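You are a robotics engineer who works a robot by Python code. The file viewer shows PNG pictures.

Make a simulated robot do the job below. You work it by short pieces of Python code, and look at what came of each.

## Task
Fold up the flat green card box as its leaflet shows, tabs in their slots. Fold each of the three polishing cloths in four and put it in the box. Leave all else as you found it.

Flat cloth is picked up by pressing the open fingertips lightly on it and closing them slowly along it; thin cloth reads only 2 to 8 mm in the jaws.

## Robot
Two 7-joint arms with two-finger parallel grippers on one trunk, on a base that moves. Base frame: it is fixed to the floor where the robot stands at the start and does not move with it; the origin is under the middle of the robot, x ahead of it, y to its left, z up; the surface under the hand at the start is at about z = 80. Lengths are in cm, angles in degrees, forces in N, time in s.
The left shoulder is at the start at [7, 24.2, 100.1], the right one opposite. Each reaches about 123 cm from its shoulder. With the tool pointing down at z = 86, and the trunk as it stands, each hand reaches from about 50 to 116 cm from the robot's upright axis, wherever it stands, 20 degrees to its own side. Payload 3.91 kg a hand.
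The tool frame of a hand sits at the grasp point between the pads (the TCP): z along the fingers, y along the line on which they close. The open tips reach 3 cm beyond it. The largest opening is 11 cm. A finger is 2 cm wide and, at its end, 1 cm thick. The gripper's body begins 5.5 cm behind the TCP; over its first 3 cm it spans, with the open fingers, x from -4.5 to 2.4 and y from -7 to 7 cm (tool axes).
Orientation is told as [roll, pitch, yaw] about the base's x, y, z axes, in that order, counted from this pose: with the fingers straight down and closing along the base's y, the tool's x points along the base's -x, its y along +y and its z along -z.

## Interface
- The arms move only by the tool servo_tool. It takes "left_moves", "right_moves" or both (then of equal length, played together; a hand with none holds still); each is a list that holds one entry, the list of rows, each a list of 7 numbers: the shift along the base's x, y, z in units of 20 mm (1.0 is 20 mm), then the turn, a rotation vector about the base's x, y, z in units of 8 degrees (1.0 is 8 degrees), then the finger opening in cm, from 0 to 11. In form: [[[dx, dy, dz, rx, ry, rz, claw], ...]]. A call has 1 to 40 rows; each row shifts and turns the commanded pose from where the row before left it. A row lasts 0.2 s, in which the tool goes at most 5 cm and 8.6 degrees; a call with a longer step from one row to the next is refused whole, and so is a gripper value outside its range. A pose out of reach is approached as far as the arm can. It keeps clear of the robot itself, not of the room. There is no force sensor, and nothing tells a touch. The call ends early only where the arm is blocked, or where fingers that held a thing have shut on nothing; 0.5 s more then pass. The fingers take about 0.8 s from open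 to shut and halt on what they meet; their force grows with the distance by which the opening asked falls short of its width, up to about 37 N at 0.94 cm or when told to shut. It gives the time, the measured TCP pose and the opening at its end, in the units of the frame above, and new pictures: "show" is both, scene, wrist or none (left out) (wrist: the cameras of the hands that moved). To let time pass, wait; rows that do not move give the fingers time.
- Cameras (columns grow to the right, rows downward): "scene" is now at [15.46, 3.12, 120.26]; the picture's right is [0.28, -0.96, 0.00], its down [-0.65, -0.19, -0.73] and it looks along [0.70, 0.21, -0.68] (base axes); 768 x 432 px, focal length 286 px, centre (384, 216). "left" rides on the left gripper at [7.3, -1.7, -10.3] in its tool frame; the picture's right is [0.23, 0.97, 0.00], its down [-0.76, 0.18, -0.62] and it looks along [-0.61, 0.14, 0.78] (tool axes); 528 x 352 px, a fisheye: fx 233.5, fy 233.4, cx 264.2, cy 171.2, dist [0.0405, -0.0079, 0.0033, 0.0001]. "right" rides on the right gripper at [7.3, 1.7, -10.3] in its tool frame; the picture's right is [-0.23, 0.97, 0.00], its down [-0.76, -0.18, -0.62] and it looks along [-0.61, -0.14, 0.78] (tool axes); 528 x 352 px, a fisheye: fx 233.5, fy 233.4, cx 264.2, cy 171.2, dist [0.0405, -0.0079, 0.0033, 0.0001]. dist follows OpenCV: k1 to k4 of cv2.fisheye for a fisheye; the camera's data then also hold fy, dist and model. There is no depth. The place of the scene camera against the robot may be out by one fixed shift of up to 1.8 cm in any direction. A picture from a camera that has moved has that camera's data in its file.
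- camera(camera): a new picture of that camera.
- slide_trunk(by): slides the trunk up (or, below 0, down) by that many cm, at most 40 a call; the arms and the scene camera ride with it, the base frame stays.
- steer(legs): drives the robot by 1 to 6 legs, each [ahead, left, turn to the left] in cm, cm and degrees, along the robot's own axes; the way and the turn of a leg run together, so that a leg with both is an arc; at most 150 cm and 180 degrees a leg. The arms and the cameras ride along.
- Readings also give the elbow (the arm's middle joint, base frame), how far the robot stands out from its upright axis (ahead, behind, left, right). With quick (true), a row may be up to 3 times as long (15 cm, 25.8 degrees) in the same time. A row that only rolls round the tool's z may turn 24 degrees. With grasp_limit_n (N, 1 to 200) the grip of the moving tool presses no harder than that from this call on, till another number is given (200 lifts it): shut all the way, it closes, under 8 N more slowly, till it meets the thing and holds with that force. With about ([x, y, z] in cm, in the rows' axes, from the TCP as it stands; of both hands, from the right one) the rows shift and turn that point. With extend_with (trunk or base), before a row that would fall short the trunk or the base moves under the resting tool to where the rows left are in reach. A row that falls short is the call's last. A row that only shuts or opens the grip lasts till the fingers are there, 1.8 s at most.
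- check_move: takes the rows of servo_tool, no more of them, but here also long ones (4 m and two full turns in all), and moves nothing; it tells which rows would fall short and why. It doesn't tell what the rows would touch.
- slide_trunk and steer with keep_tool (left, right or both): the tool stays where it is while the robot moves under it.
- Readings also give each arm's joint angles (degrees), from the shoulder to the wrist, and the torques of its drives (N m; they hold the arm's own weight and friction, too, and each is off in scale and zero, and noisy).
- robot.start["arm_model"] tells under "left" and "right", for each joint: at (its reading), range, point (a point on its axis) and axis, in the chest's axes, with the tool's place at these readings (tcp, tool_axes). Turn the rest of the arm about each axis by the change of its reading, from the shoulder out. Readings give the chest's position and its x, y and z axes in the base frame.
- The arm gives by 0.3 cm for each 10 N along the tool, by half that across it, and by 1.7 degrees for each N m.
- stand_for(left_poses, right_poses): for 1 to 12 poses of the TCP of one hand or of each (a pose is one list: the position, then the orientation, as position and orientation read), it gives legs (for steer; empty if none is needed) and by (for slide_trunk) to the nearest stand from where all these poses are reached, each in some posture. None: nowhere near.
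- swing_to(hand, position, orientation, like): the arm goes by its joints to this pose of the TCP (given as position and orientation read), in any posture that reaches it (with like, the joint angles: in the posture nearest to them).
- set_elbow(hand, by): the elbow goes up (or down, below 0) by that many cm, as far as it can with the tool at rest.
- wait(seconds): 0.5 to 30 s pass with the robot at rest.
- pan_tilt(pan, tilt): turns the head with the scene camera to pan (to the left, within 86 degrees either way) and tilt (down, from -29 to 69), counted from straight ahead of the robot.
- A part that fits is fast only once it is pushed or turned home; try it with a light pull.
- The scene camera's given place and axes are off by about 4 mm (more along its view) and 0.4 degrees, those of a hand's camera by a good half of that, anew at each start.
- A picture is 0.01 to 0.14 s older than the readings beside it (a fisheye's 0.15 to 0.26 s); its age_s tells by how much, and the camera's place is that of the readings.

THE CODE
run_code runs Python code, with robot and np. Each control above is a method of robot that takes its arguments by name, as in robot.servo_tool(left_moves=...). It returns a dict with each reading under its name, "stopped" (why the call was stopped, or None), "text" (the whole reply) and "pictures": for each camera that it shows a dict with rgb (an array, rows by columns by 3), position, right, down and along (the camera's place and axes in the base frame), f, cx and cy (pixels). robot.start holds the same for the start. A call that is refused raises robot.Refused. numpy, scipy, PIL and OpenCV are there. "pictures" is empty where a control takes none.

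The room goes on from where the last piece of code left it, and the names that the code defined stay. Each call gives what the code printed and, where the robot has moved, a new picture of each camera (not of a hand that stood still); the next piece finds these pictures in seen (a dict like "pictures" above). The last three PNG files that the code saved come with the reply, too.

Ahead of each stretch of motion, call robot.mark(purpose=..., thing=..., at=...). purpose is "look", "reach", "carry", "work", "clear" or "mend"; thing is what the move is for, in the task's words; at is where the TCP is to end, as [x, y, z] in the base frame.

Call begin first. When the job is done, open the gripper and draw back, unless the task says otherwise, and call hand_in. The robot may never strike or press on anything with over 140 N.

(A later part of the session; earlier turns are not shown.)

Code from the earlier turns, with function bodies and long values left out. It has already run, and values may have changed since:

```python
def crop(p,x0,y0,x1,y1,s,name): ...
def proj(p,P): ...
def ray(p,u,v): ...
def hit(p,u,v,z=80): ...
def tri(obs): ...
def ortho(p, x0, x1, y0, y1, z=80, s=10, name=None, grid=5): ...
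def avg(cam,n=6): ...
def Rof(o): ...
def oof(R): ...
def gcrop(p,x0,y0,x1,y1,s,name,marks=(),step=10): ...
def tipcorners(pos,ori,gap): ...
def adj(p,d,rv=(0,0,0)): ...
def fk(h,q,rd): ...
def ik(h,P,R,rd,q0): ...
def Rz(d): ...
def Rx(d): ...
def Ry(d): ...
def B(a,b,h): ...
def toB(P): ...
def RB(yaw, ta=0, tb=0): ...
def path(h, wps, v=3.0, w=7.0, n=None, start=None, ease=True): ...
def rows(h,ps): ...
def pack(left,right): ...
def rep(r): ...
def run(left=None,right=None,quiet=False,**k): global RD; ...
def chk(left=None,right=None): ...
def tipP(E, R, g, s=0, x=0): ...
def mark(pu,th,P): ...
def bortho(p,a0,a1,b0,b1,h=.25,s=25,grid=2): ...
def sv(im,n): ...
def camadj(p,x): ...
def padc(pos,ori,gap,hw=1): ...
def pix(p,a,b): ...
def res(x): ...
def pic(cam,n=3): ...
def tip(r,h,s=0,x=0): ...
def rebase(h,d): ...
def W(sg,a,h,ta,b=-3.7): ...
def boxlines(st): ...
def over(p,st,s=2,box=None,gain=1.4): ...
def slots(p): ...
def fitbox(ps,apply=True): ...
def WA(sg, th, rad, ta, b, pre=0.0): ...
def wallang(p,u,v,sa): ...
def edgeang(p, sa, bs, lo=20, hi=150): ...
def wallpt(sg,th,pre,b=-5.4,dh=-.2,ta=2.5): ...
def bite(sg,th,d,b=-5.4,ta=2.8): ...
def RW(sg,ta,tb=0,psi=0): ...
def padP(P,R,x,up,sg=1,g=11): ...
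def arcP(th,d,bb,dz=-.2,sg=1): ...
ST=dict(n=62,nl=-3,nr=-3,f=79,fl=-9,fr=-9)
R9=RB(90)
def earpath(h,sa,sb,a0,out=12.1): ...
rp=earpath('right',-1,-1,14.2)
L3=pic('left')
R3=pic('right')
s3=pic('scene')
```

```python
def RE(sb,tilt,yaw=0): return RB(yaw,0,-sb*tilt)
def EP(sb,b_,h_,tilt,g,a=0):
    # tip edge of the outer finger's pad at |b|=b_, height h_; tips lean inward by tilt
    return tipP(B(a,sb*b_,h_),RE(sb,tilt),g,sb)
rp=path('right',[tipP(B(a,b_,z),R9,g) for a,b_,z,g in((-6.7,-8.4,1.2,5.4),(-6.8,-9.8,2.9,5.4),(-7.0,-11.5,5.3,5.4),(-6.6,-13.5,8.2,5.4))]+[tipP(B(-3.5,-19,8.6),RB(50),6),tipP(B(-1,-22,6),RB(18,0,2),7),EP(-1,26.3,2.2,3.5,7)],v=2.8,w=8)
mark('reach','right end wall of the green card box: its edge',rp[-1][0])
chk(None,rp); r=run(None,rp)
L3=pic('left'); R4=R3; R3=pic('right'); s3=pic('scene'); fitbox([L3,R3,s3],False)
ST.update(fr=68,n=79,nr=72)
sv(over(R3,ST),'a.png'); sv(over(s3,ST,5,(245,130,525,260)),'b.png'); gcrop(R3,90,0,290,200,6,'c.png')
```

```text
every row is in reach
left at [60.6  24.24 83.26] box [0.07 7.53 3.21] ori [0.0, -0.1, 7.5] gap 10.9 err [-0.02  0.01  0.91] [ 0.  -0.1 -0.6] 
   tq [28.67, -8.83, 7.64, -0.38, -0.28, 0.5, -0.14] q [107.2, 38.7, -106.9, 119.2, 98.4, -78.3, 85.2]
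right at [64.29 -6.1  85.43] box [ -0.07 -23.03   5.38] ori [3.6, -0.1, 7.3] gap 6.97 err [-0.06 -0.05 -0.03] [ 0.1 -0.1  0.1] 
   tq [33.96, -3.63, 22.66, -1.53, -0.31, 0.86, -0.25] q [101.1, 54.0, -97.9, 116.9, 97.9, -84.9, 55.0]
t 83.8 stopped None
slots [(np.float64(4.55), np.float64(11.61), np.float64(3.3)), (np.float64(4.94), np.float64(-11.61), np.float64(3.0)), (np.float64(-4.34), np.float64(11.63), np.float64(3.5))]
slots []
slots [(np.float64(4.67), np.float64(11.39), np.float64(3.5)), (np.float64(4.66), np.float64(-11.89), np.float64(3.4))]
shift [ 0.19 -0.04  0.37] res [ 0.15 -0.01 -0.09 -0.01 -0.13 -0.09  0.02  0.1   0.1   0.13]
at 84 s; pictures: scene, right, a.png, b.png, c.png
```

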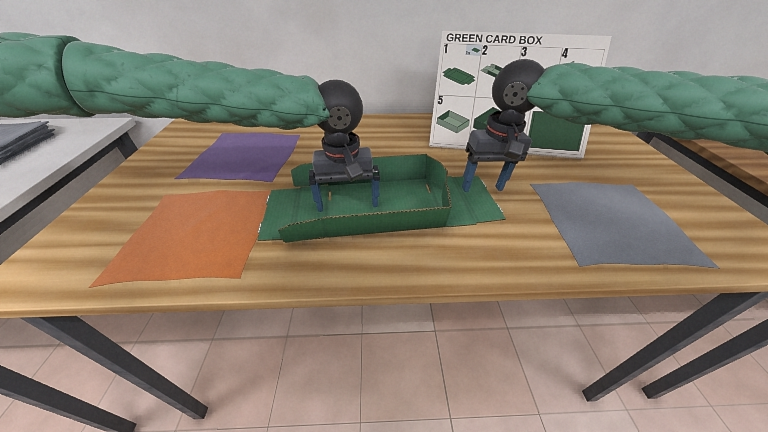

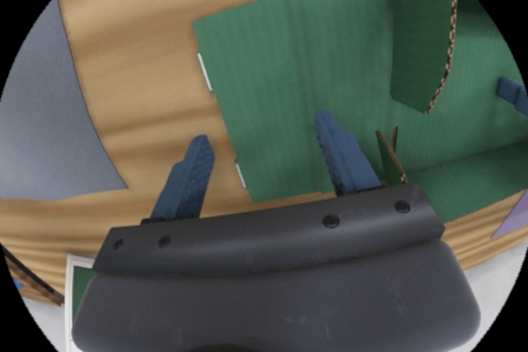

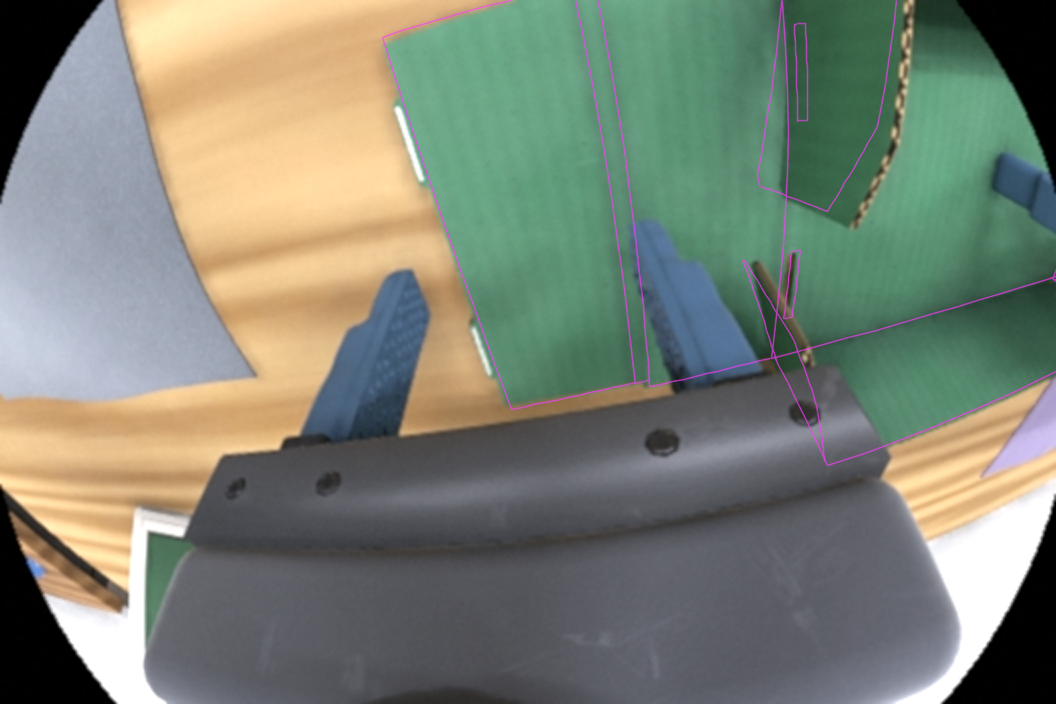

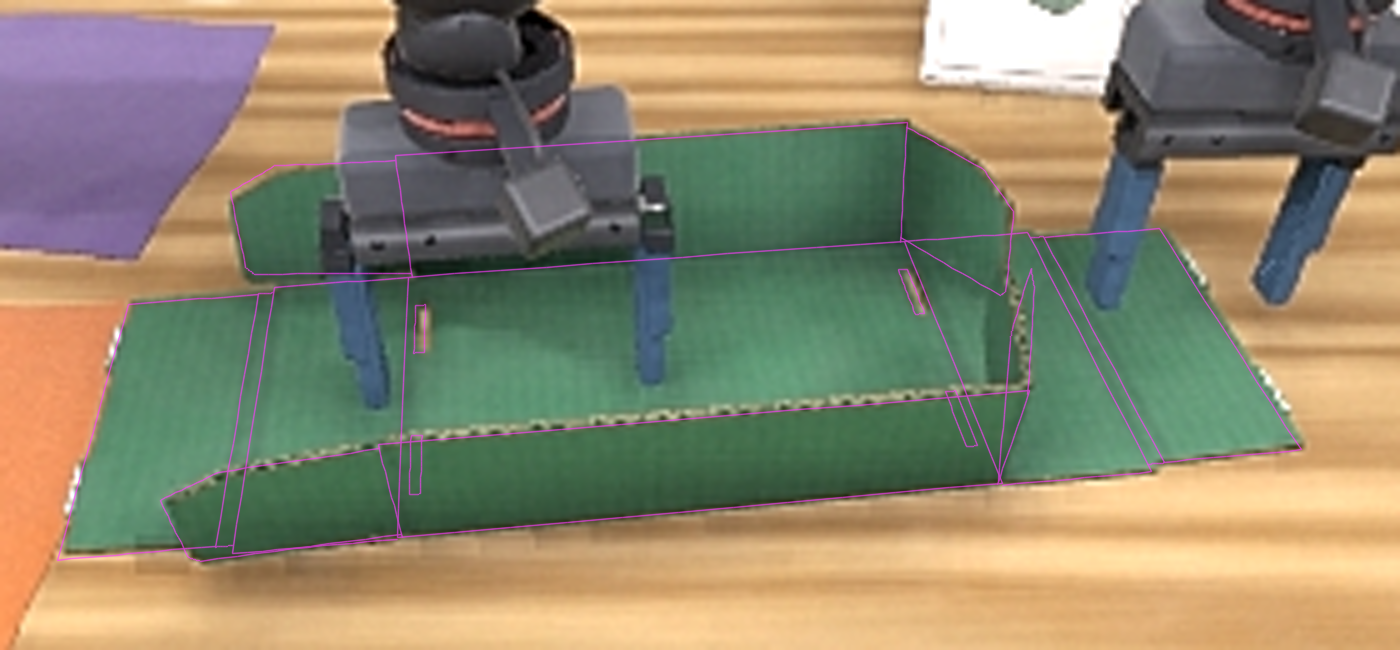

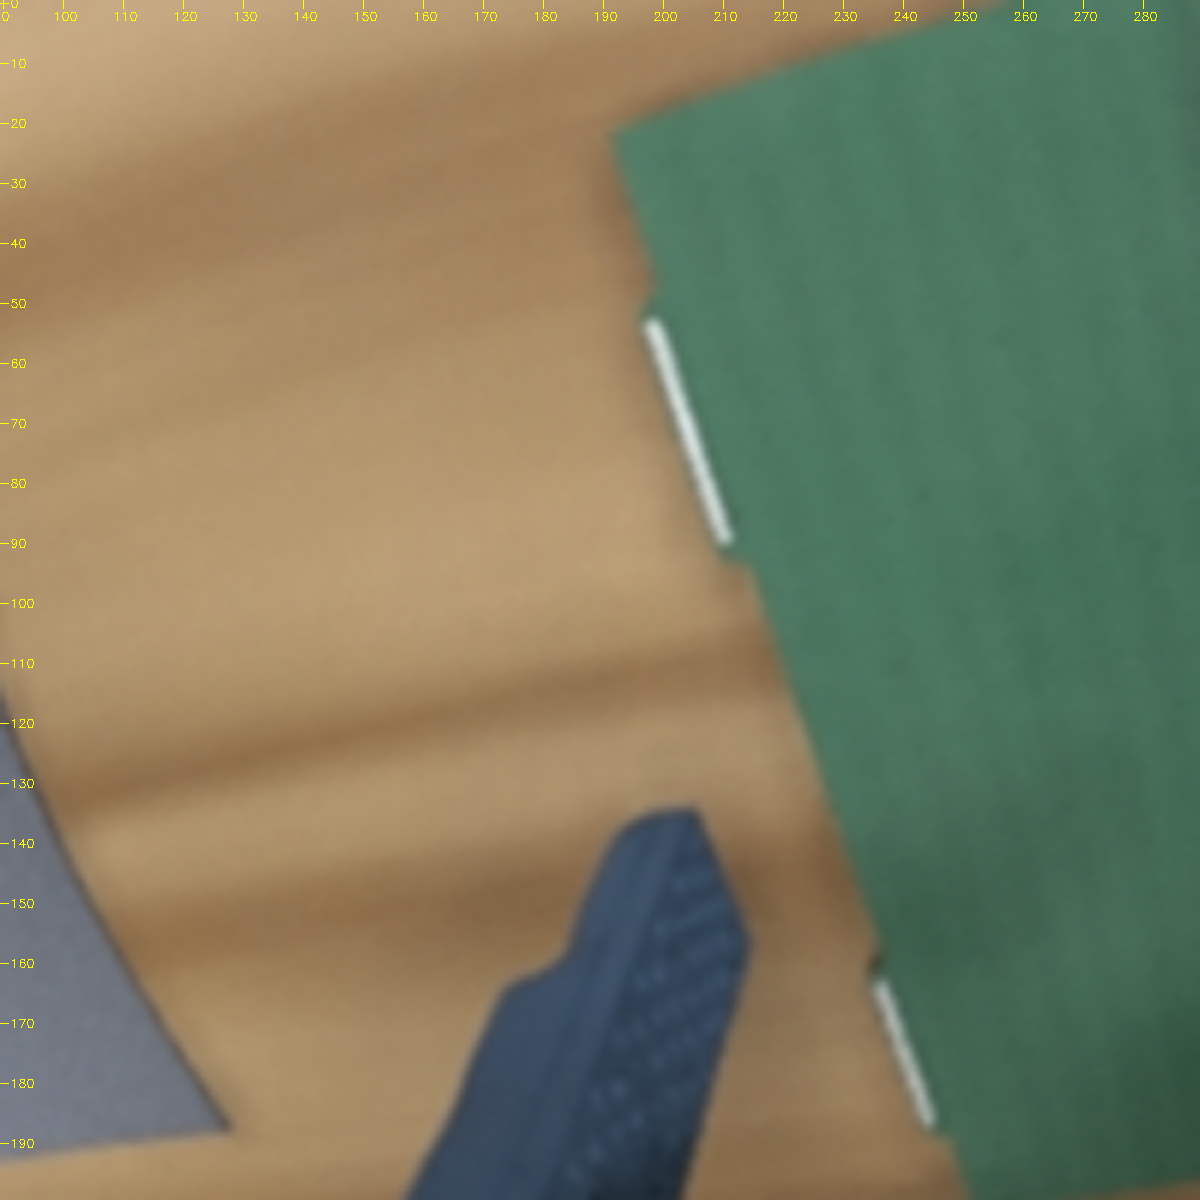

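```python
aE=-1.2
rp=[EP(-1,b_,h_,3.5,8.5,aE) for b_,h_ in((26.1,1.1),(25.9,.2),(25.8,-.22),(25.45,-.22),(25.1,-.2),(24.9,-.18))]
mark('reach','right end wall of the green card box: pad against its edge',rp[-1][0])
r=run(None,rp,grasp_limit_n=15); print(tip(r,'right',-1),tip(r,'right',1))
p=pic('right',2); gcrop(p,140,90,260,200,9,'a.png')
```

```text
left at [60.6  24.24 83.26] box [0.07 7.53 3.21] ori [0.0, -0.1, 7.5] gap 10.9 err [-0.02  0.01  0.91] [ 0.  -0.1 -0.6] 
   tq [29.68, -10.46, 8.83, 1.84, -0.13, 1.18, -0.28] q [107.2, 38.7, -106.9, 119.2, 98.5, -78.4, 85.2]
right at [62.9  -4.49 83.31] box [ -1.25 -21.26   3.26] ori [2.7, 0.0, 7.1] gap 8.62 err [ 0.01 -0.42  0.19] [-0.8 -0.1 -0.1] 
   tq [31.76, -10.86, 23.04, 2.14, 0.86, 2.93, 0.0] q [100.7, 52.7, -99.6, 118.8, 96.1, -83.6, 58.2]
t 85.1 stopped None
[ -1.25389512 -25.42666343   0.06030157] [ -1.23966996 -16.81624446   0.46635918]
at 85 s; pictures: scene, right, a.png
```

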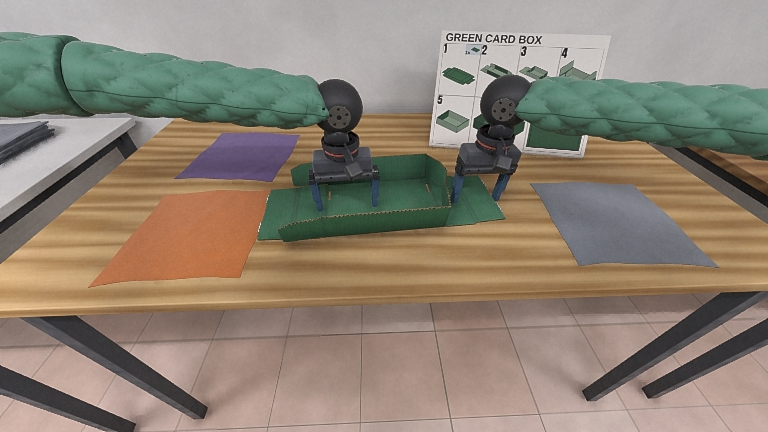

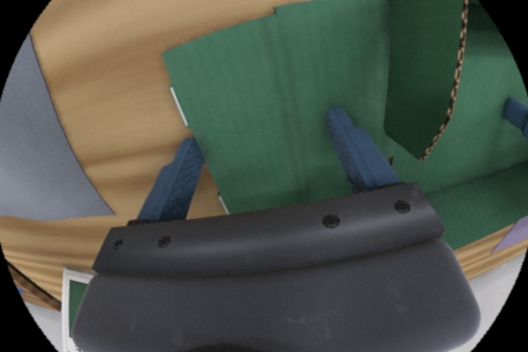

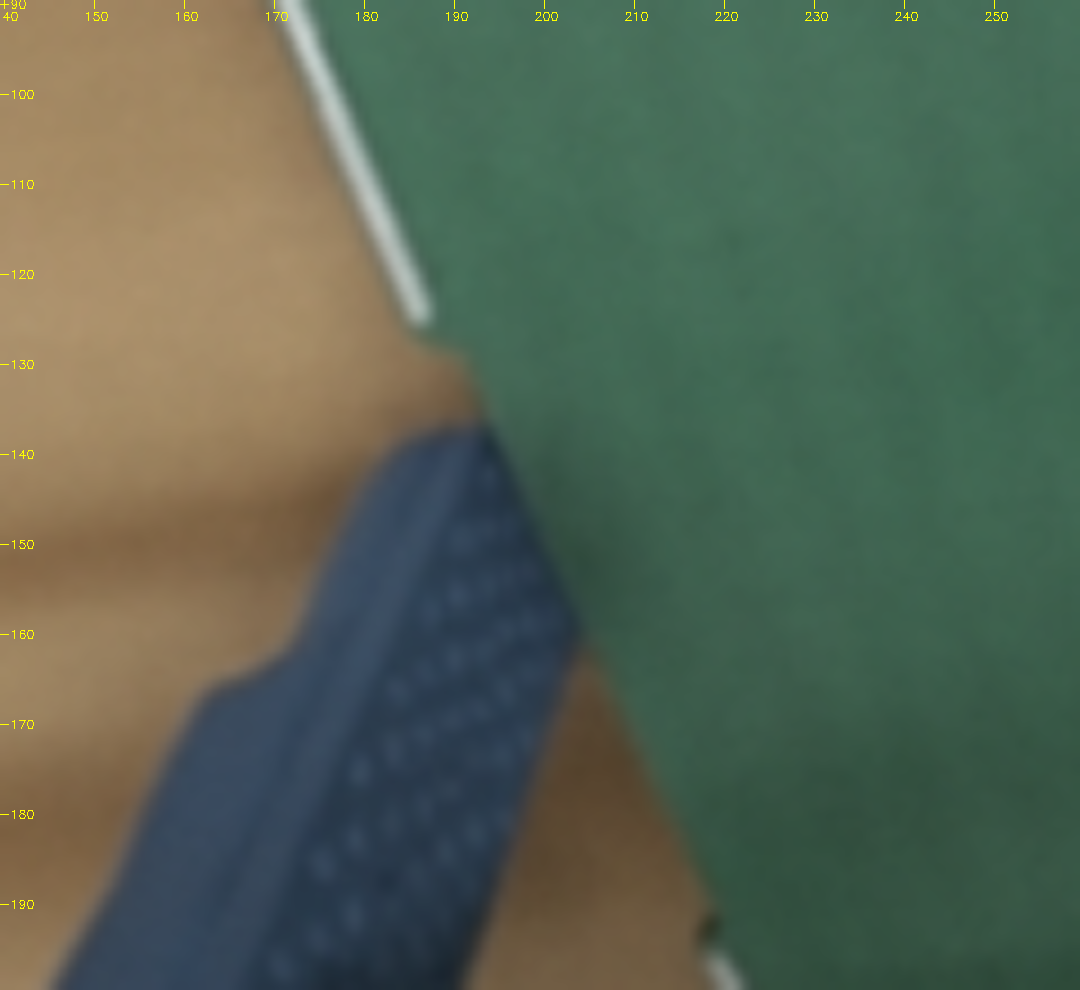

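```python
def endlift(sb,th,d,tilt=3.5,g=8.5,a=-1.2):
    t=np.radians(th); return EP(sb,19.1+6.3*np.cos(t)-d,.1+6.3*np.sin(t)-.22,tilt,g,a)
rp=[endlift(-1,th,.5) for th in(1,2.5,5,9,14,19,24)]
mark('work','right end wall of the green card box: lift its edge',rp[-1][0])
r=run(None,rp); print(tip(r,'right',-1),tip(r,'right',1))
```

```text
left at [60.61 24.25 83.26] box [0.08 7.54 3.21] ori [0.0, -0.1, 7.6] gap 10.9 err [-0.01  0.02  0.91] [ 0.  -0.1 -0.5] 
   tq [29.23, -9.96, 7.96, -0.04, -0.28, 0.86, -0.14] q [107.3, 38.8, -106.8, 119.3, 98.5, -78.3, 85.2]
right at [62.86 -3.98 85.82] box [ -1.22 -20.75   5.77] ori [2.6, 0.0, 7.2] gap 8.65 err [ 0.03 -0.45  0.07] [-0.9 -0.1  0. ] 
   tq [31.61, -13.29, 22.49, 2.69, 1.7, 3.34, 0.22] q [102.0, 52.3, -98.2, 118.7, 98.0, -85.4, 58.5]
t 86.8 stopped None
[ -1.22243812 -24.93623775   2.57689337] [ -1.22324385 -16.29514236   2.96928321]
at 87 s; pictures: scene, right
```

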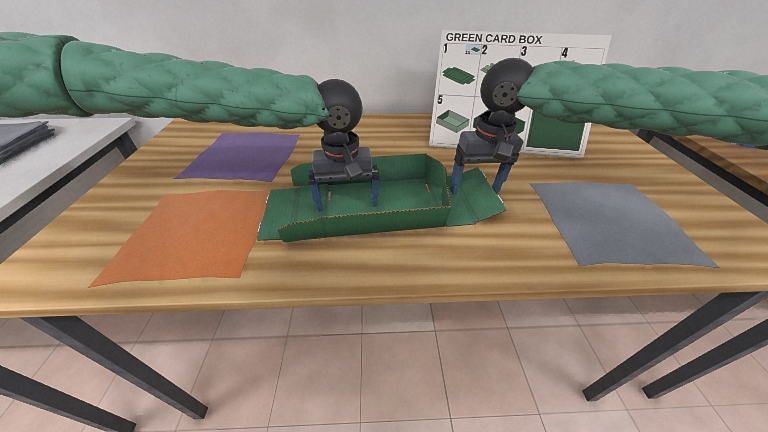

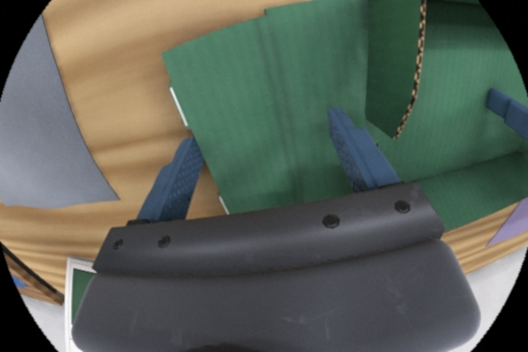

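```python
rp=[endlift(-1,th,.5,tl) for th,tl in((28,7),(32,12),(35,17),(38,22),(40,26))]
mark('work','right end wall of the green card box: lift it',rp[-1][0])
r=run(None,rp); print(tip(r,'right',-1),tip(r,'right',1))
p=pic('right',2); gcrop(p,140,90,260,200,9,'a.png')
```

```text
left at [60.6  24.26 83.26] box [0.07 7.55 3.21] ori [0.0, -0.1, 7.6] gap 10.9 err [-0.02  0.03  0.91] [ 0.  -0.1 -0.5] 
   tq [29.79, -8.95, 8.32, 0.47, -0.27, 0.7, -0.14] q [107.1, 38.8, -106.9, 119.2, 98.3, -78.2, 85.2]
right at [62.92 -4.54 88.79] box [ -1.23 -21.31   8.74] ori [24.7, -0.1, 7.1] gap 8.57 err [ 0.02 -0.39  0.25] [-1.3 -0.3 -0.1] 
   tq [29.4, -9.18, 20.05, 3.01, 1.4, 2.15, 0.11] q [97.0, 59.2, -91.1, 117.2, 110.8, -73.4, 49.2]
t 88.3 stopped None
[ -1.22991392 -23.95424998   4.22392193] [ -1.22330115 -16.1683352    7.8050373 ]
at 88 s; pictures: scene, right, a.png
```

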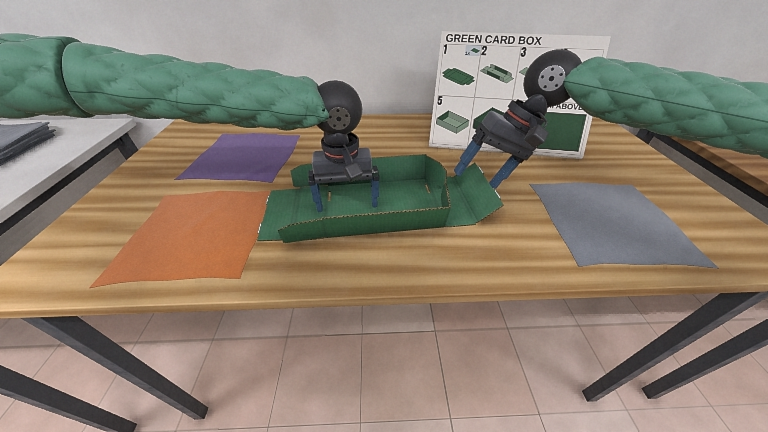

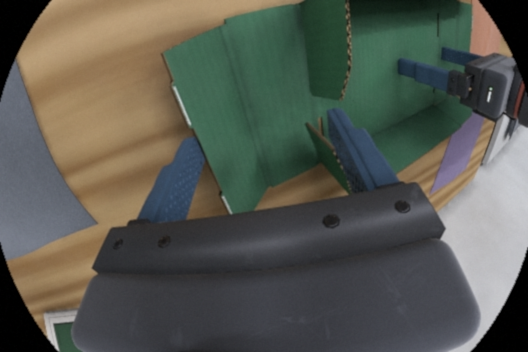

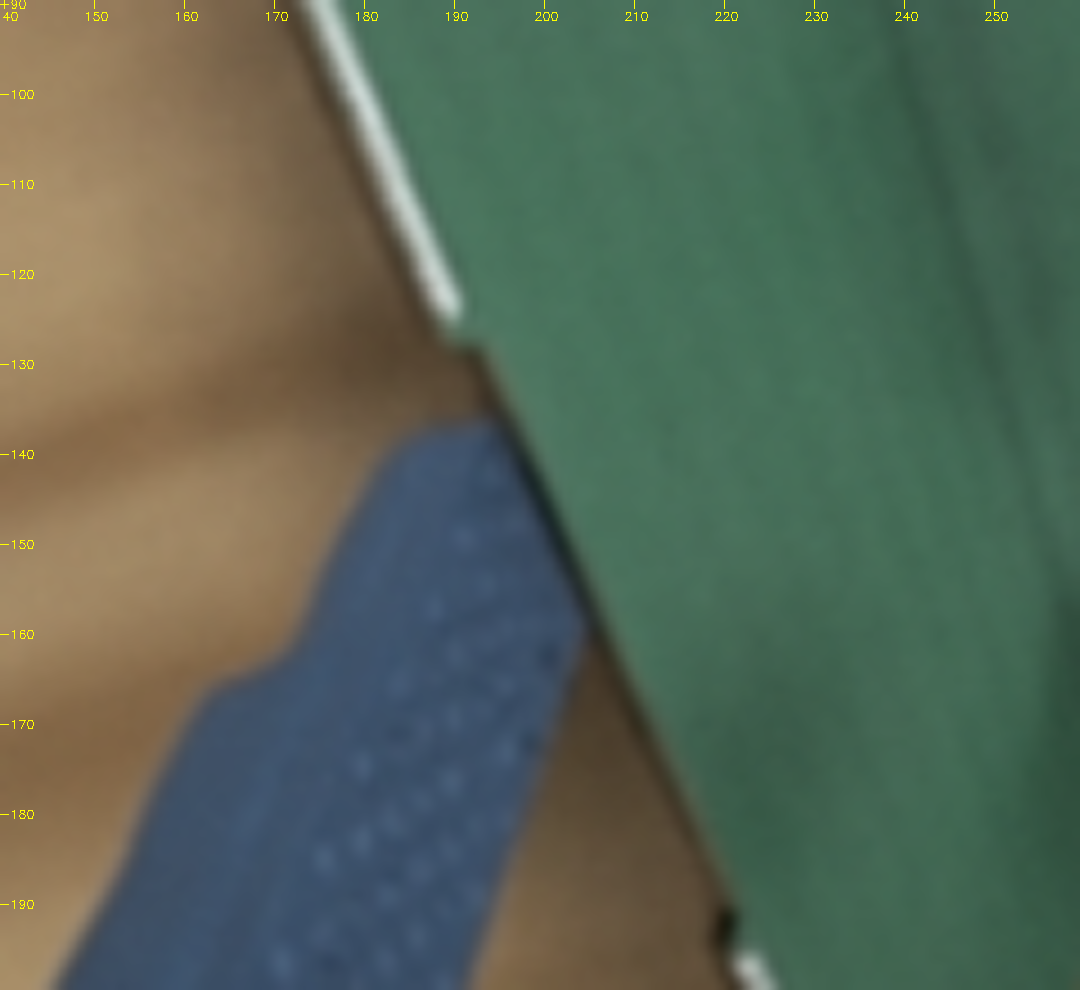

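```python
rp=[endlift(-1,th,d,tl) for th,d,tl in((34,.35,26),(26,.2,26),(19,0,27))]
rp+=[EP(-1,b_,h_,tl,g,a) for b_,h_,tl,g,a in((25.9,1.8,29,6.5,-1),(26.9,1.7,32,4.2,-.7),(27.7,1.5,34,2.0,-.4),(27.9,1.1,35,0,-.1),(27.6,.8,35,0,0),(27.4,.72,35,0,0))]
mark('reach','right end wall of the green card box: fingers under its edge',rp[-1][0])
chk(None,rp); r=run(None,rp); print(tip(r,'right',-1))
R3=pic('right'); s3=pic('scene')
ST.update(fr=69,n=81,nr=79,R=(0,8,8))
sv(over(R3,ST),'a.png'); sv(over(s3,ST,8,(400,140,560,250)),'b.png')
```

```text
every row is in reach
left at [60.59 24.27 83.26] box [0.06 7.56 3.21] ori [0.1, -0.1, 7.6] gap 10.9 err [-0.03  0.04  0.91] [ 0.1 -0.1 -0.5] 
   tq [28.9, -9.91, 9.19, 0.25, -0.41, 1.32, -0.1] q [107.3, 38.8, -106.7, 118.9, 98.8, -78.5, 84.9]
right at [ 64.99 -12.76  83.78] box [ -0.21 -29.73   3.73] ori [34.6, 0.2, 6.6] gap 2.3 err [-0.13 -0.63  0.55] [-0.4  0.2 -0.6] 
   tq [21.39, -10.81, 15.31, -0.1, -0.5, 2.75, -0.03] q [90.9, 66.4, -90.8, 111.7, 118.4, -69.1, 33.4]
t 91.2 stopped None
[ -0.21225561 -28.97241465   0.60758961]
at 92 s; pictures: scene, right, a.png, b.png
```

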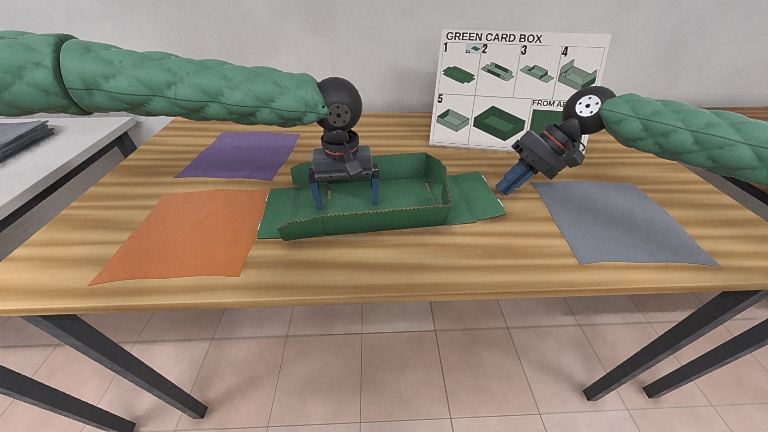

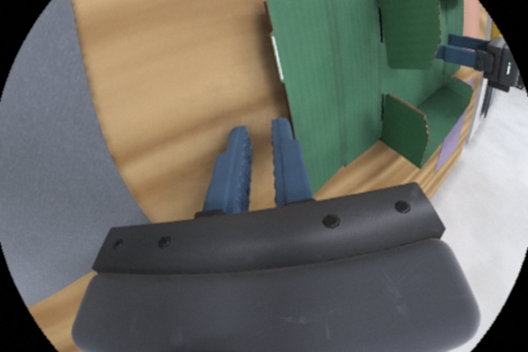

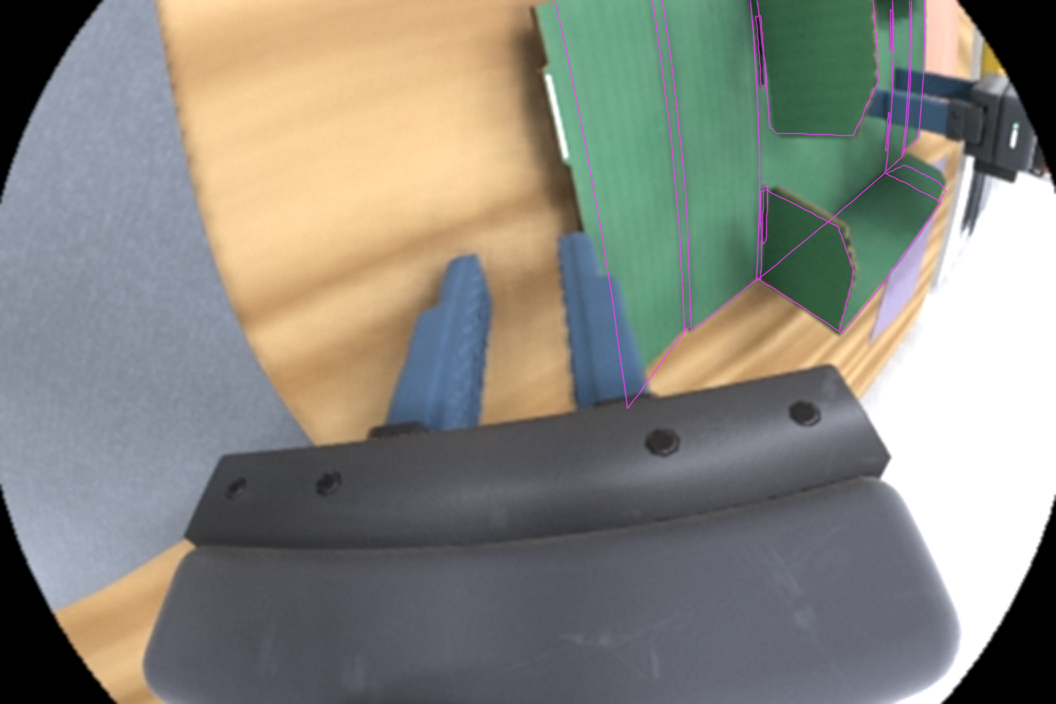

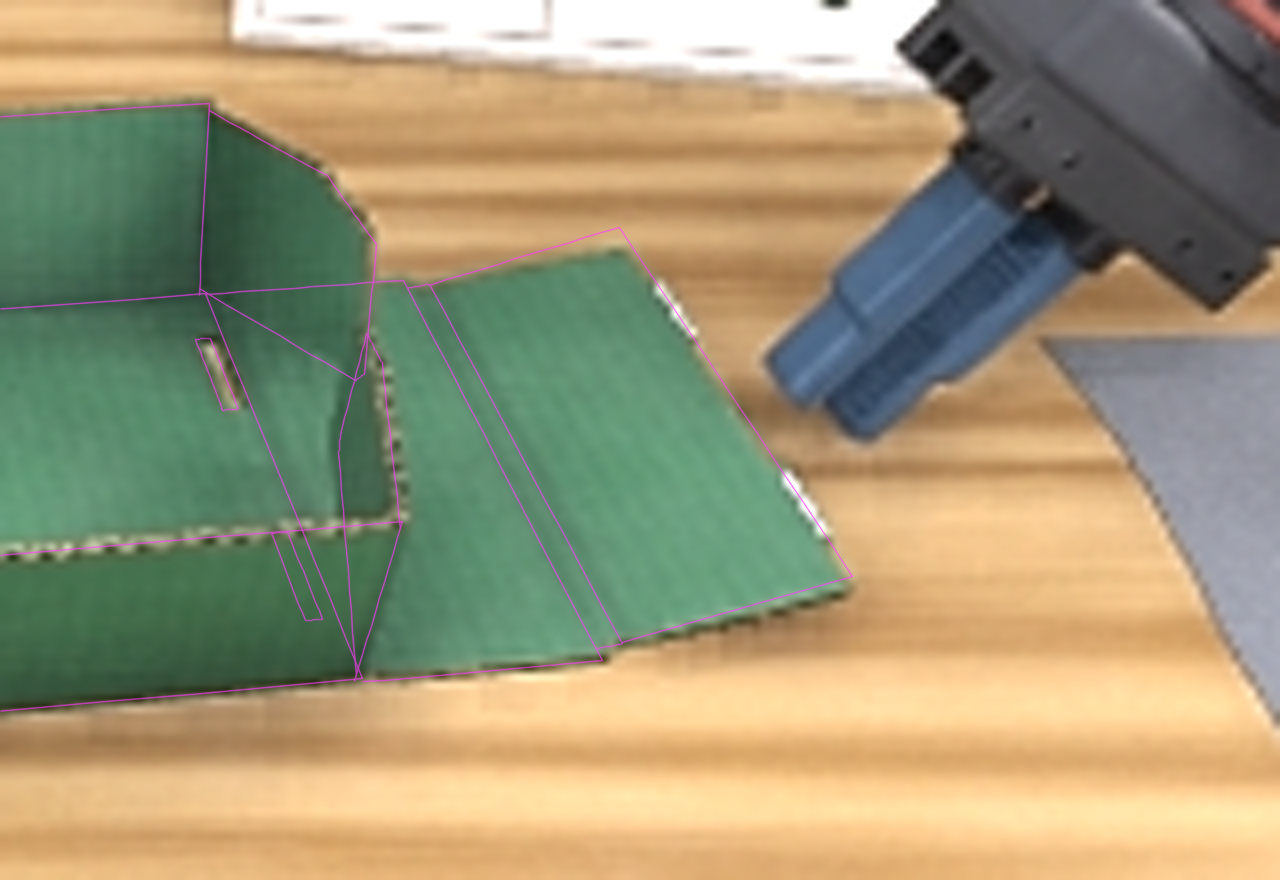

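```python
def CP(sb,b_,h_,tilt,g,u=0,a=0,back=1.0):
    # point on the back of the inner finger, u above its tip (back=0: on its pad)
    R=RE(sb,tilt); return (B(a,sb*b_,h_)-R@np.array([0,-sb*(g/2+back),3-u]),R,g)
def scoop(sb):
    ps=[]
    for th,tl,d in((10,9,0),(10.5,9,.25),(13,11,.35),(18,16,.38),(24,23,.4),(30,30,.45),(35,37,.5)):
        t=np.radians(th); ps.append(CP(sb,19.1+6.3*np.cos(t)-d,.05+6.3*np.sin(t),tl,0,.7))
    return ps+[CP(sb,b_,h_,tl,0) for b_,h_,tl in((22.6,3.55,43),(21.8,4.5,48),(20.9,5.7,50))]
rp=[CP(-1,27.0,2.4,30,0),CP(-1,26.7,2.0,23,0),CP(-1,26.3,1.3,16,0),CP(-1,25.9,.55,9,0)]+scoop(-1)
mark('work','right end wall of the green card box: scoop it up',rp[-1][0])
chk(None,rp); r=run(None,rp,grasp_limit_n=200)
R3=pic('right'); s3=pic('scene')
ST.update(R=(20,17,17))
sv(over(R3,ST),'a.png'); sv(over(s3,ST,8,(400,130,560,240)),'b.png')
```

```text
every row is in reach
left at [60.59 24.27 83.26] box [0.06 7.56 3.21] ori [0.0, -0.1, 7.6] gap 10.88 err [-0.03  0.04  0.91] [ 0.  -0.1 -0.5] 
   tq [29.28, -10.23, 8.68, 0.71, -0.29, 1.07, -0.2] q [107.6, 38.8, -106.6, 119.2, 99.0, -78.7, 85.1]
right at [64.36 -7.02 87.  ] box [ -0.12 -23.96   6.95] ori [50.2, -0.2, 7.3] gap 0.0 err [-0.1  -0.13  0.09] [ 0.2 -0.2  0.1] 
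   tq [31.55, 0.37, 23.85, -0.57, 0.59, 1.31, 0.17] q [86.9, 65.2, -85.9, 112.8, 130.8, -61.2, 29.5]
t 95.2 stopped None
at 95 s; pictures: scene, right, a.png, b.png
```

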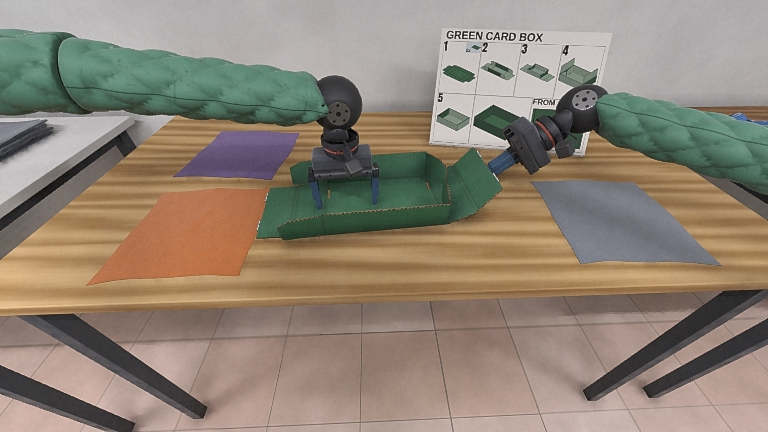

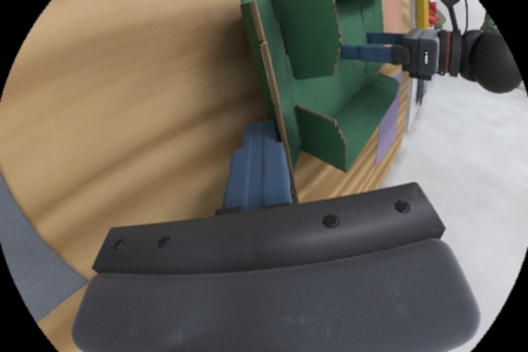

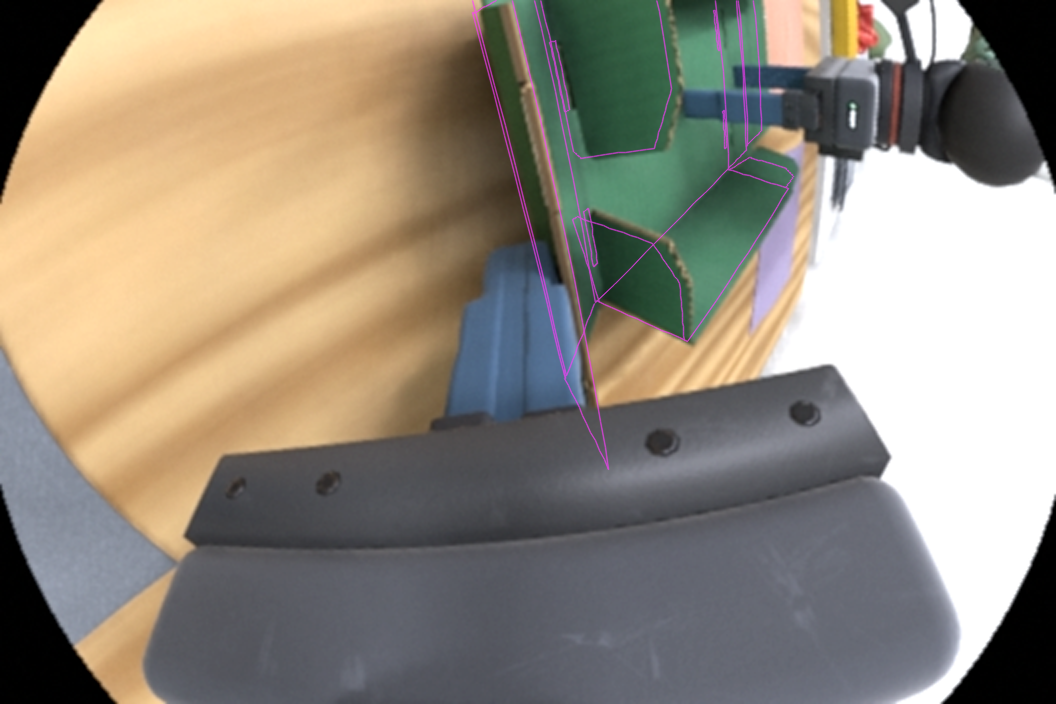

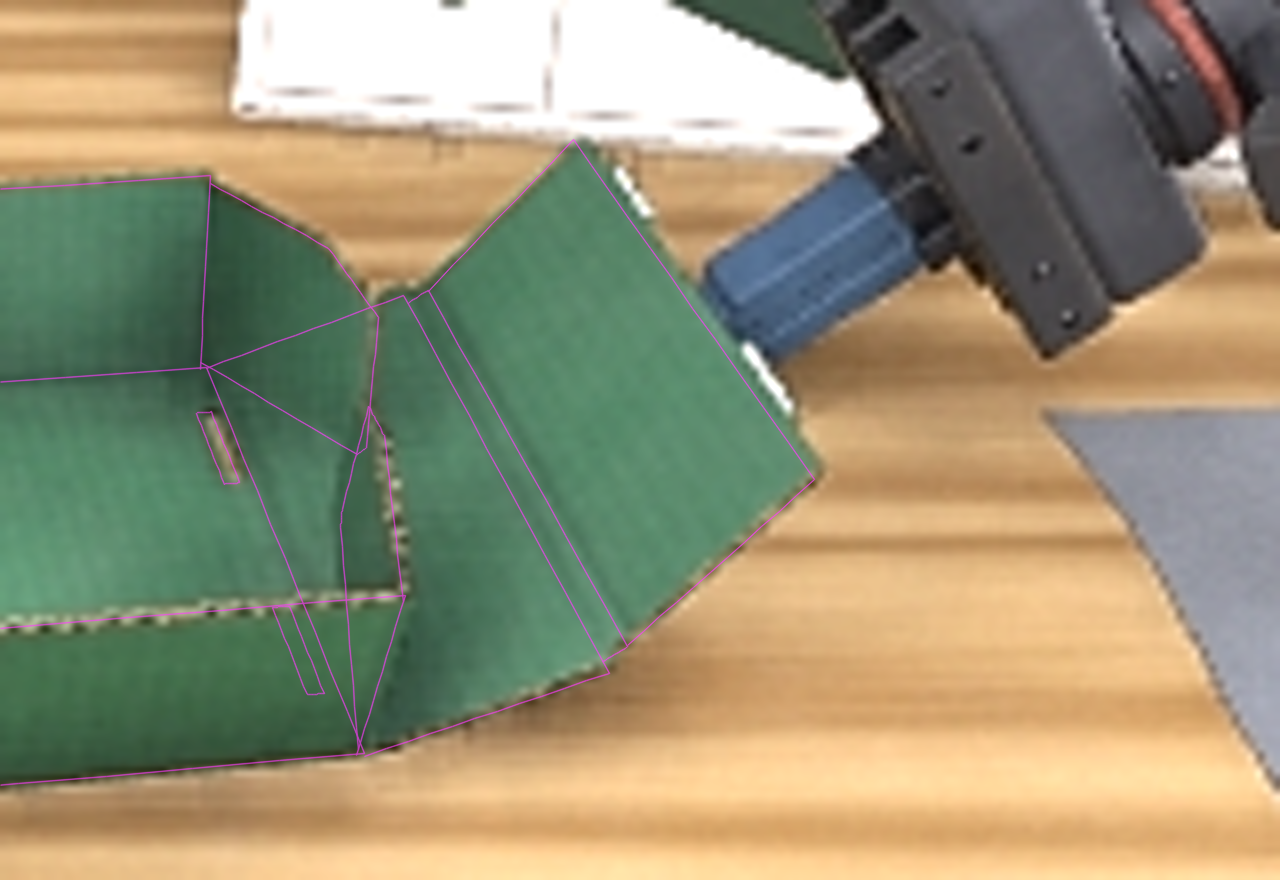

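```python
rp=[CP(-1,b_,h_,50,g) for b_,h_,g in((20.3,6.5,1.0),(19.4,7.4,2.3),(18.3,8.2,3.6),(17.1,8.9,4.6),(15.7,9.35,5.1),(14.3,9.6,5.3),(13.2,9.65,5.4))]
mark('work','right end wall of the green card box: fold up against the ears',rp[-1][0])
r=run(None,rp); print(tip(r,'right',-1),tip(r,'right',1))
R3=pic('right'); s3=pic('scene')
ST.update(R=(60,30,30))
sv(over(R3,ST),'a.png'); sv(over(s3,ST,8,(400,130,560,240)),'b.png')
```

```text
left at [60.59 24.27 83.26] box [0.06 7.56 3.21] ori [0.0, -0.1, 7.7] gap 10.88 err [-0.03  0.04  0.91] [ 0.  -0.1 -0.4] 
   tq [29.12, -9.23, 8.39, 0.05, -0.43, 0.94, -0.28] q [107.6, 38.8, -106.5, 119.1, 99.0, -78.7, 85.2]
right at [63.61 -1.04 88.85] box [ -0.11 -17.93   8.8 ] ori [50.3, 0.0, 6.9] gap 5.4 err [-0.1  -0.07  0.06] [ 0.3  0.  -0.3] 
   tq [30.82, 0.78, 20.77, 1.08, 0.39, 0.89, -0.25] q [89.1, 61.1, -86.4, 115.2, 128.7, -57.6, 36.6]
t 97.0 stopped None
[ -0.10752487 -17.34534015   4.80631775] [ -0.08978585 -13.89603955   8.96107535]
at 97 s; pictures: scene, right, a.png, b.png
```

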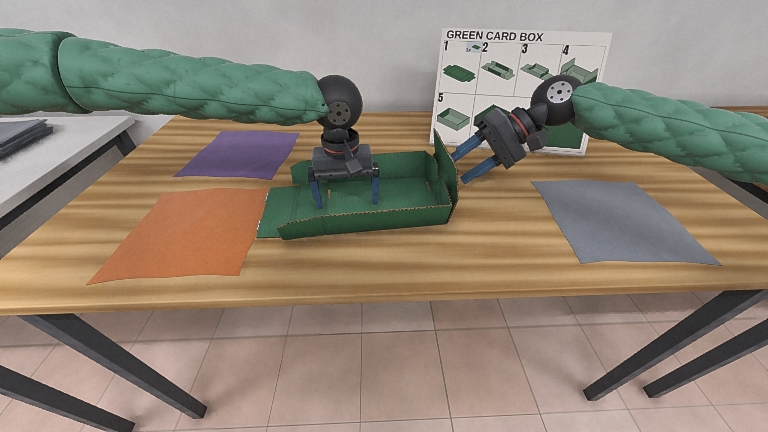

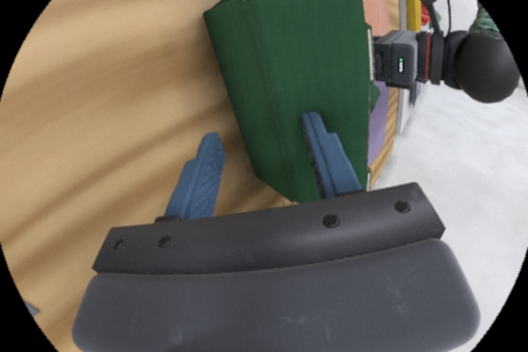

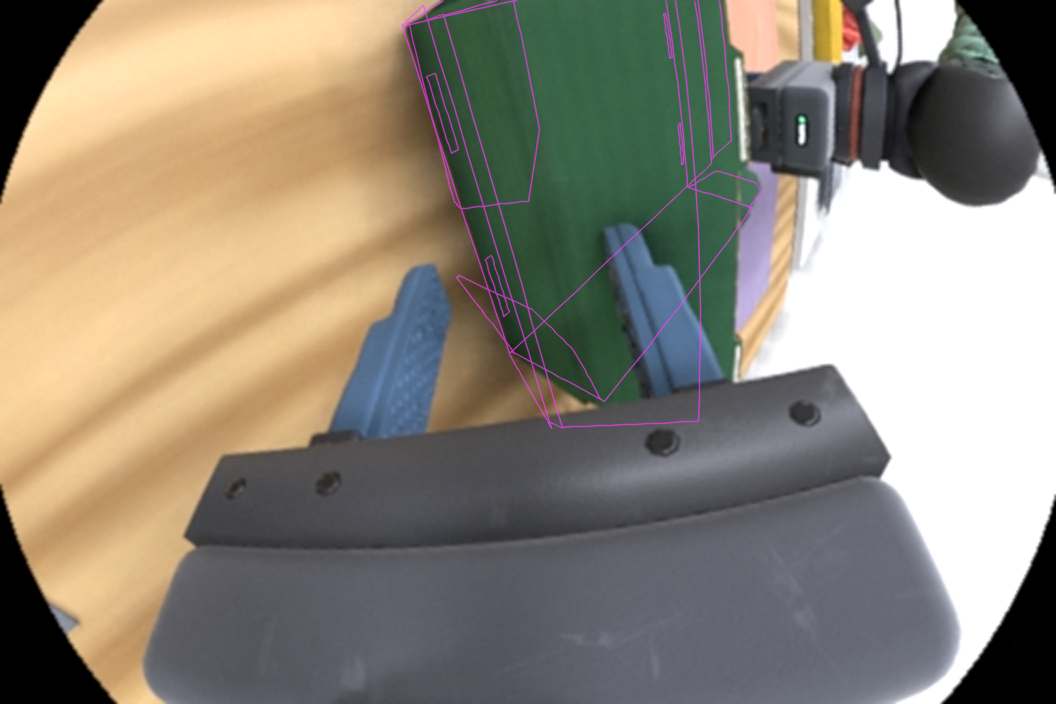

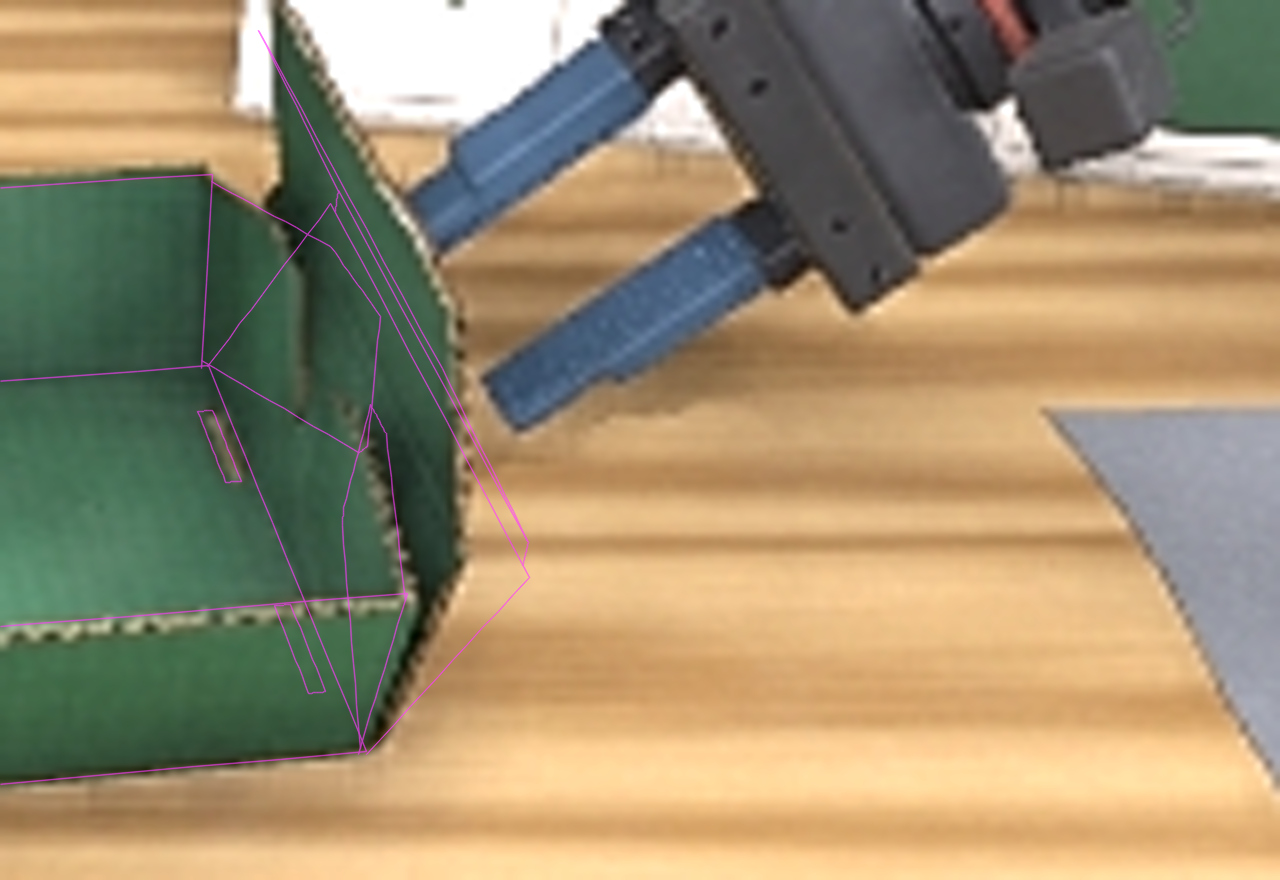

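```python
def ED(sb,E,D):
    d=np.array([E[0]-D[0],D[1]-E[1]]); return EP(sb,E[0],E[1],np.degrees(np.arctan2(d[1],d[0])),float(np.linalg.norm(d)))
rp=[CP(-1,b_,h_,50,5.5) for b_,h_ in((12.3,9.8),(11.1,9.85),(9.9,9.7),(8.9,9.55))]
rp+=[ED(-1,E,D) for E,D in(((12.6,4.5),(8.85,8.65)),((12.5,4.45),(8.3,8.2)),((12.45,4.4),(7.95,7.7)),((12.45,4.4),(7.75,7.1)))]
mark('work','right inner wall of the green card box: roll over the ears',rp[-1][0])
r=run(None,rp); print(tip(r,'right',-1),tip(r,'right',1))
R3=pic('right'); s3=pic('scene'); L3=pic('left')
ST.update(R=(90,45,45),nr=90,fr=90)
sv(over(R3,ST),'a.png'); sv(over(s3,ST,8,(370,130,530,240)),'b.png')
```

```text
left at [60.59 24.27 83.26] box [0.06 7.56 3.21] ori [0.0, -0.1, 7.7] gap 10.88 err [-0.03  0.04  0.91] [ 0.  -0.1 -0.4] 
   tq [29.01, -9.31, 8.03, 0.91, -0.41, 0.7, -0.26] q [107.5, 38.7, -106.7, 119.1, 98.8, -78.6, 85.2]
right at [62.88  5.19 88.77] box [ -0.05 -11.66   8.72] ori [30.4, -0.1, 7.0] gap 5.35 err [-0.05 -0.07  0.37] [ 0.5 -0.  -0.2] 
   tq [28.66, -3.67, 18.26, 0.32, -0.48, 0.49, -0.05] q [98.4, 51.5, -93.2, 117.1, 112.7, -64.9, 54.8]
t 99.2 stopped None
[ -0.05033068 -12.44562649   4.77882468] [-0.03937859 -7.83118893  7.48610119]
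at 100 s; pictures: scene, right, a.png, b.png
```

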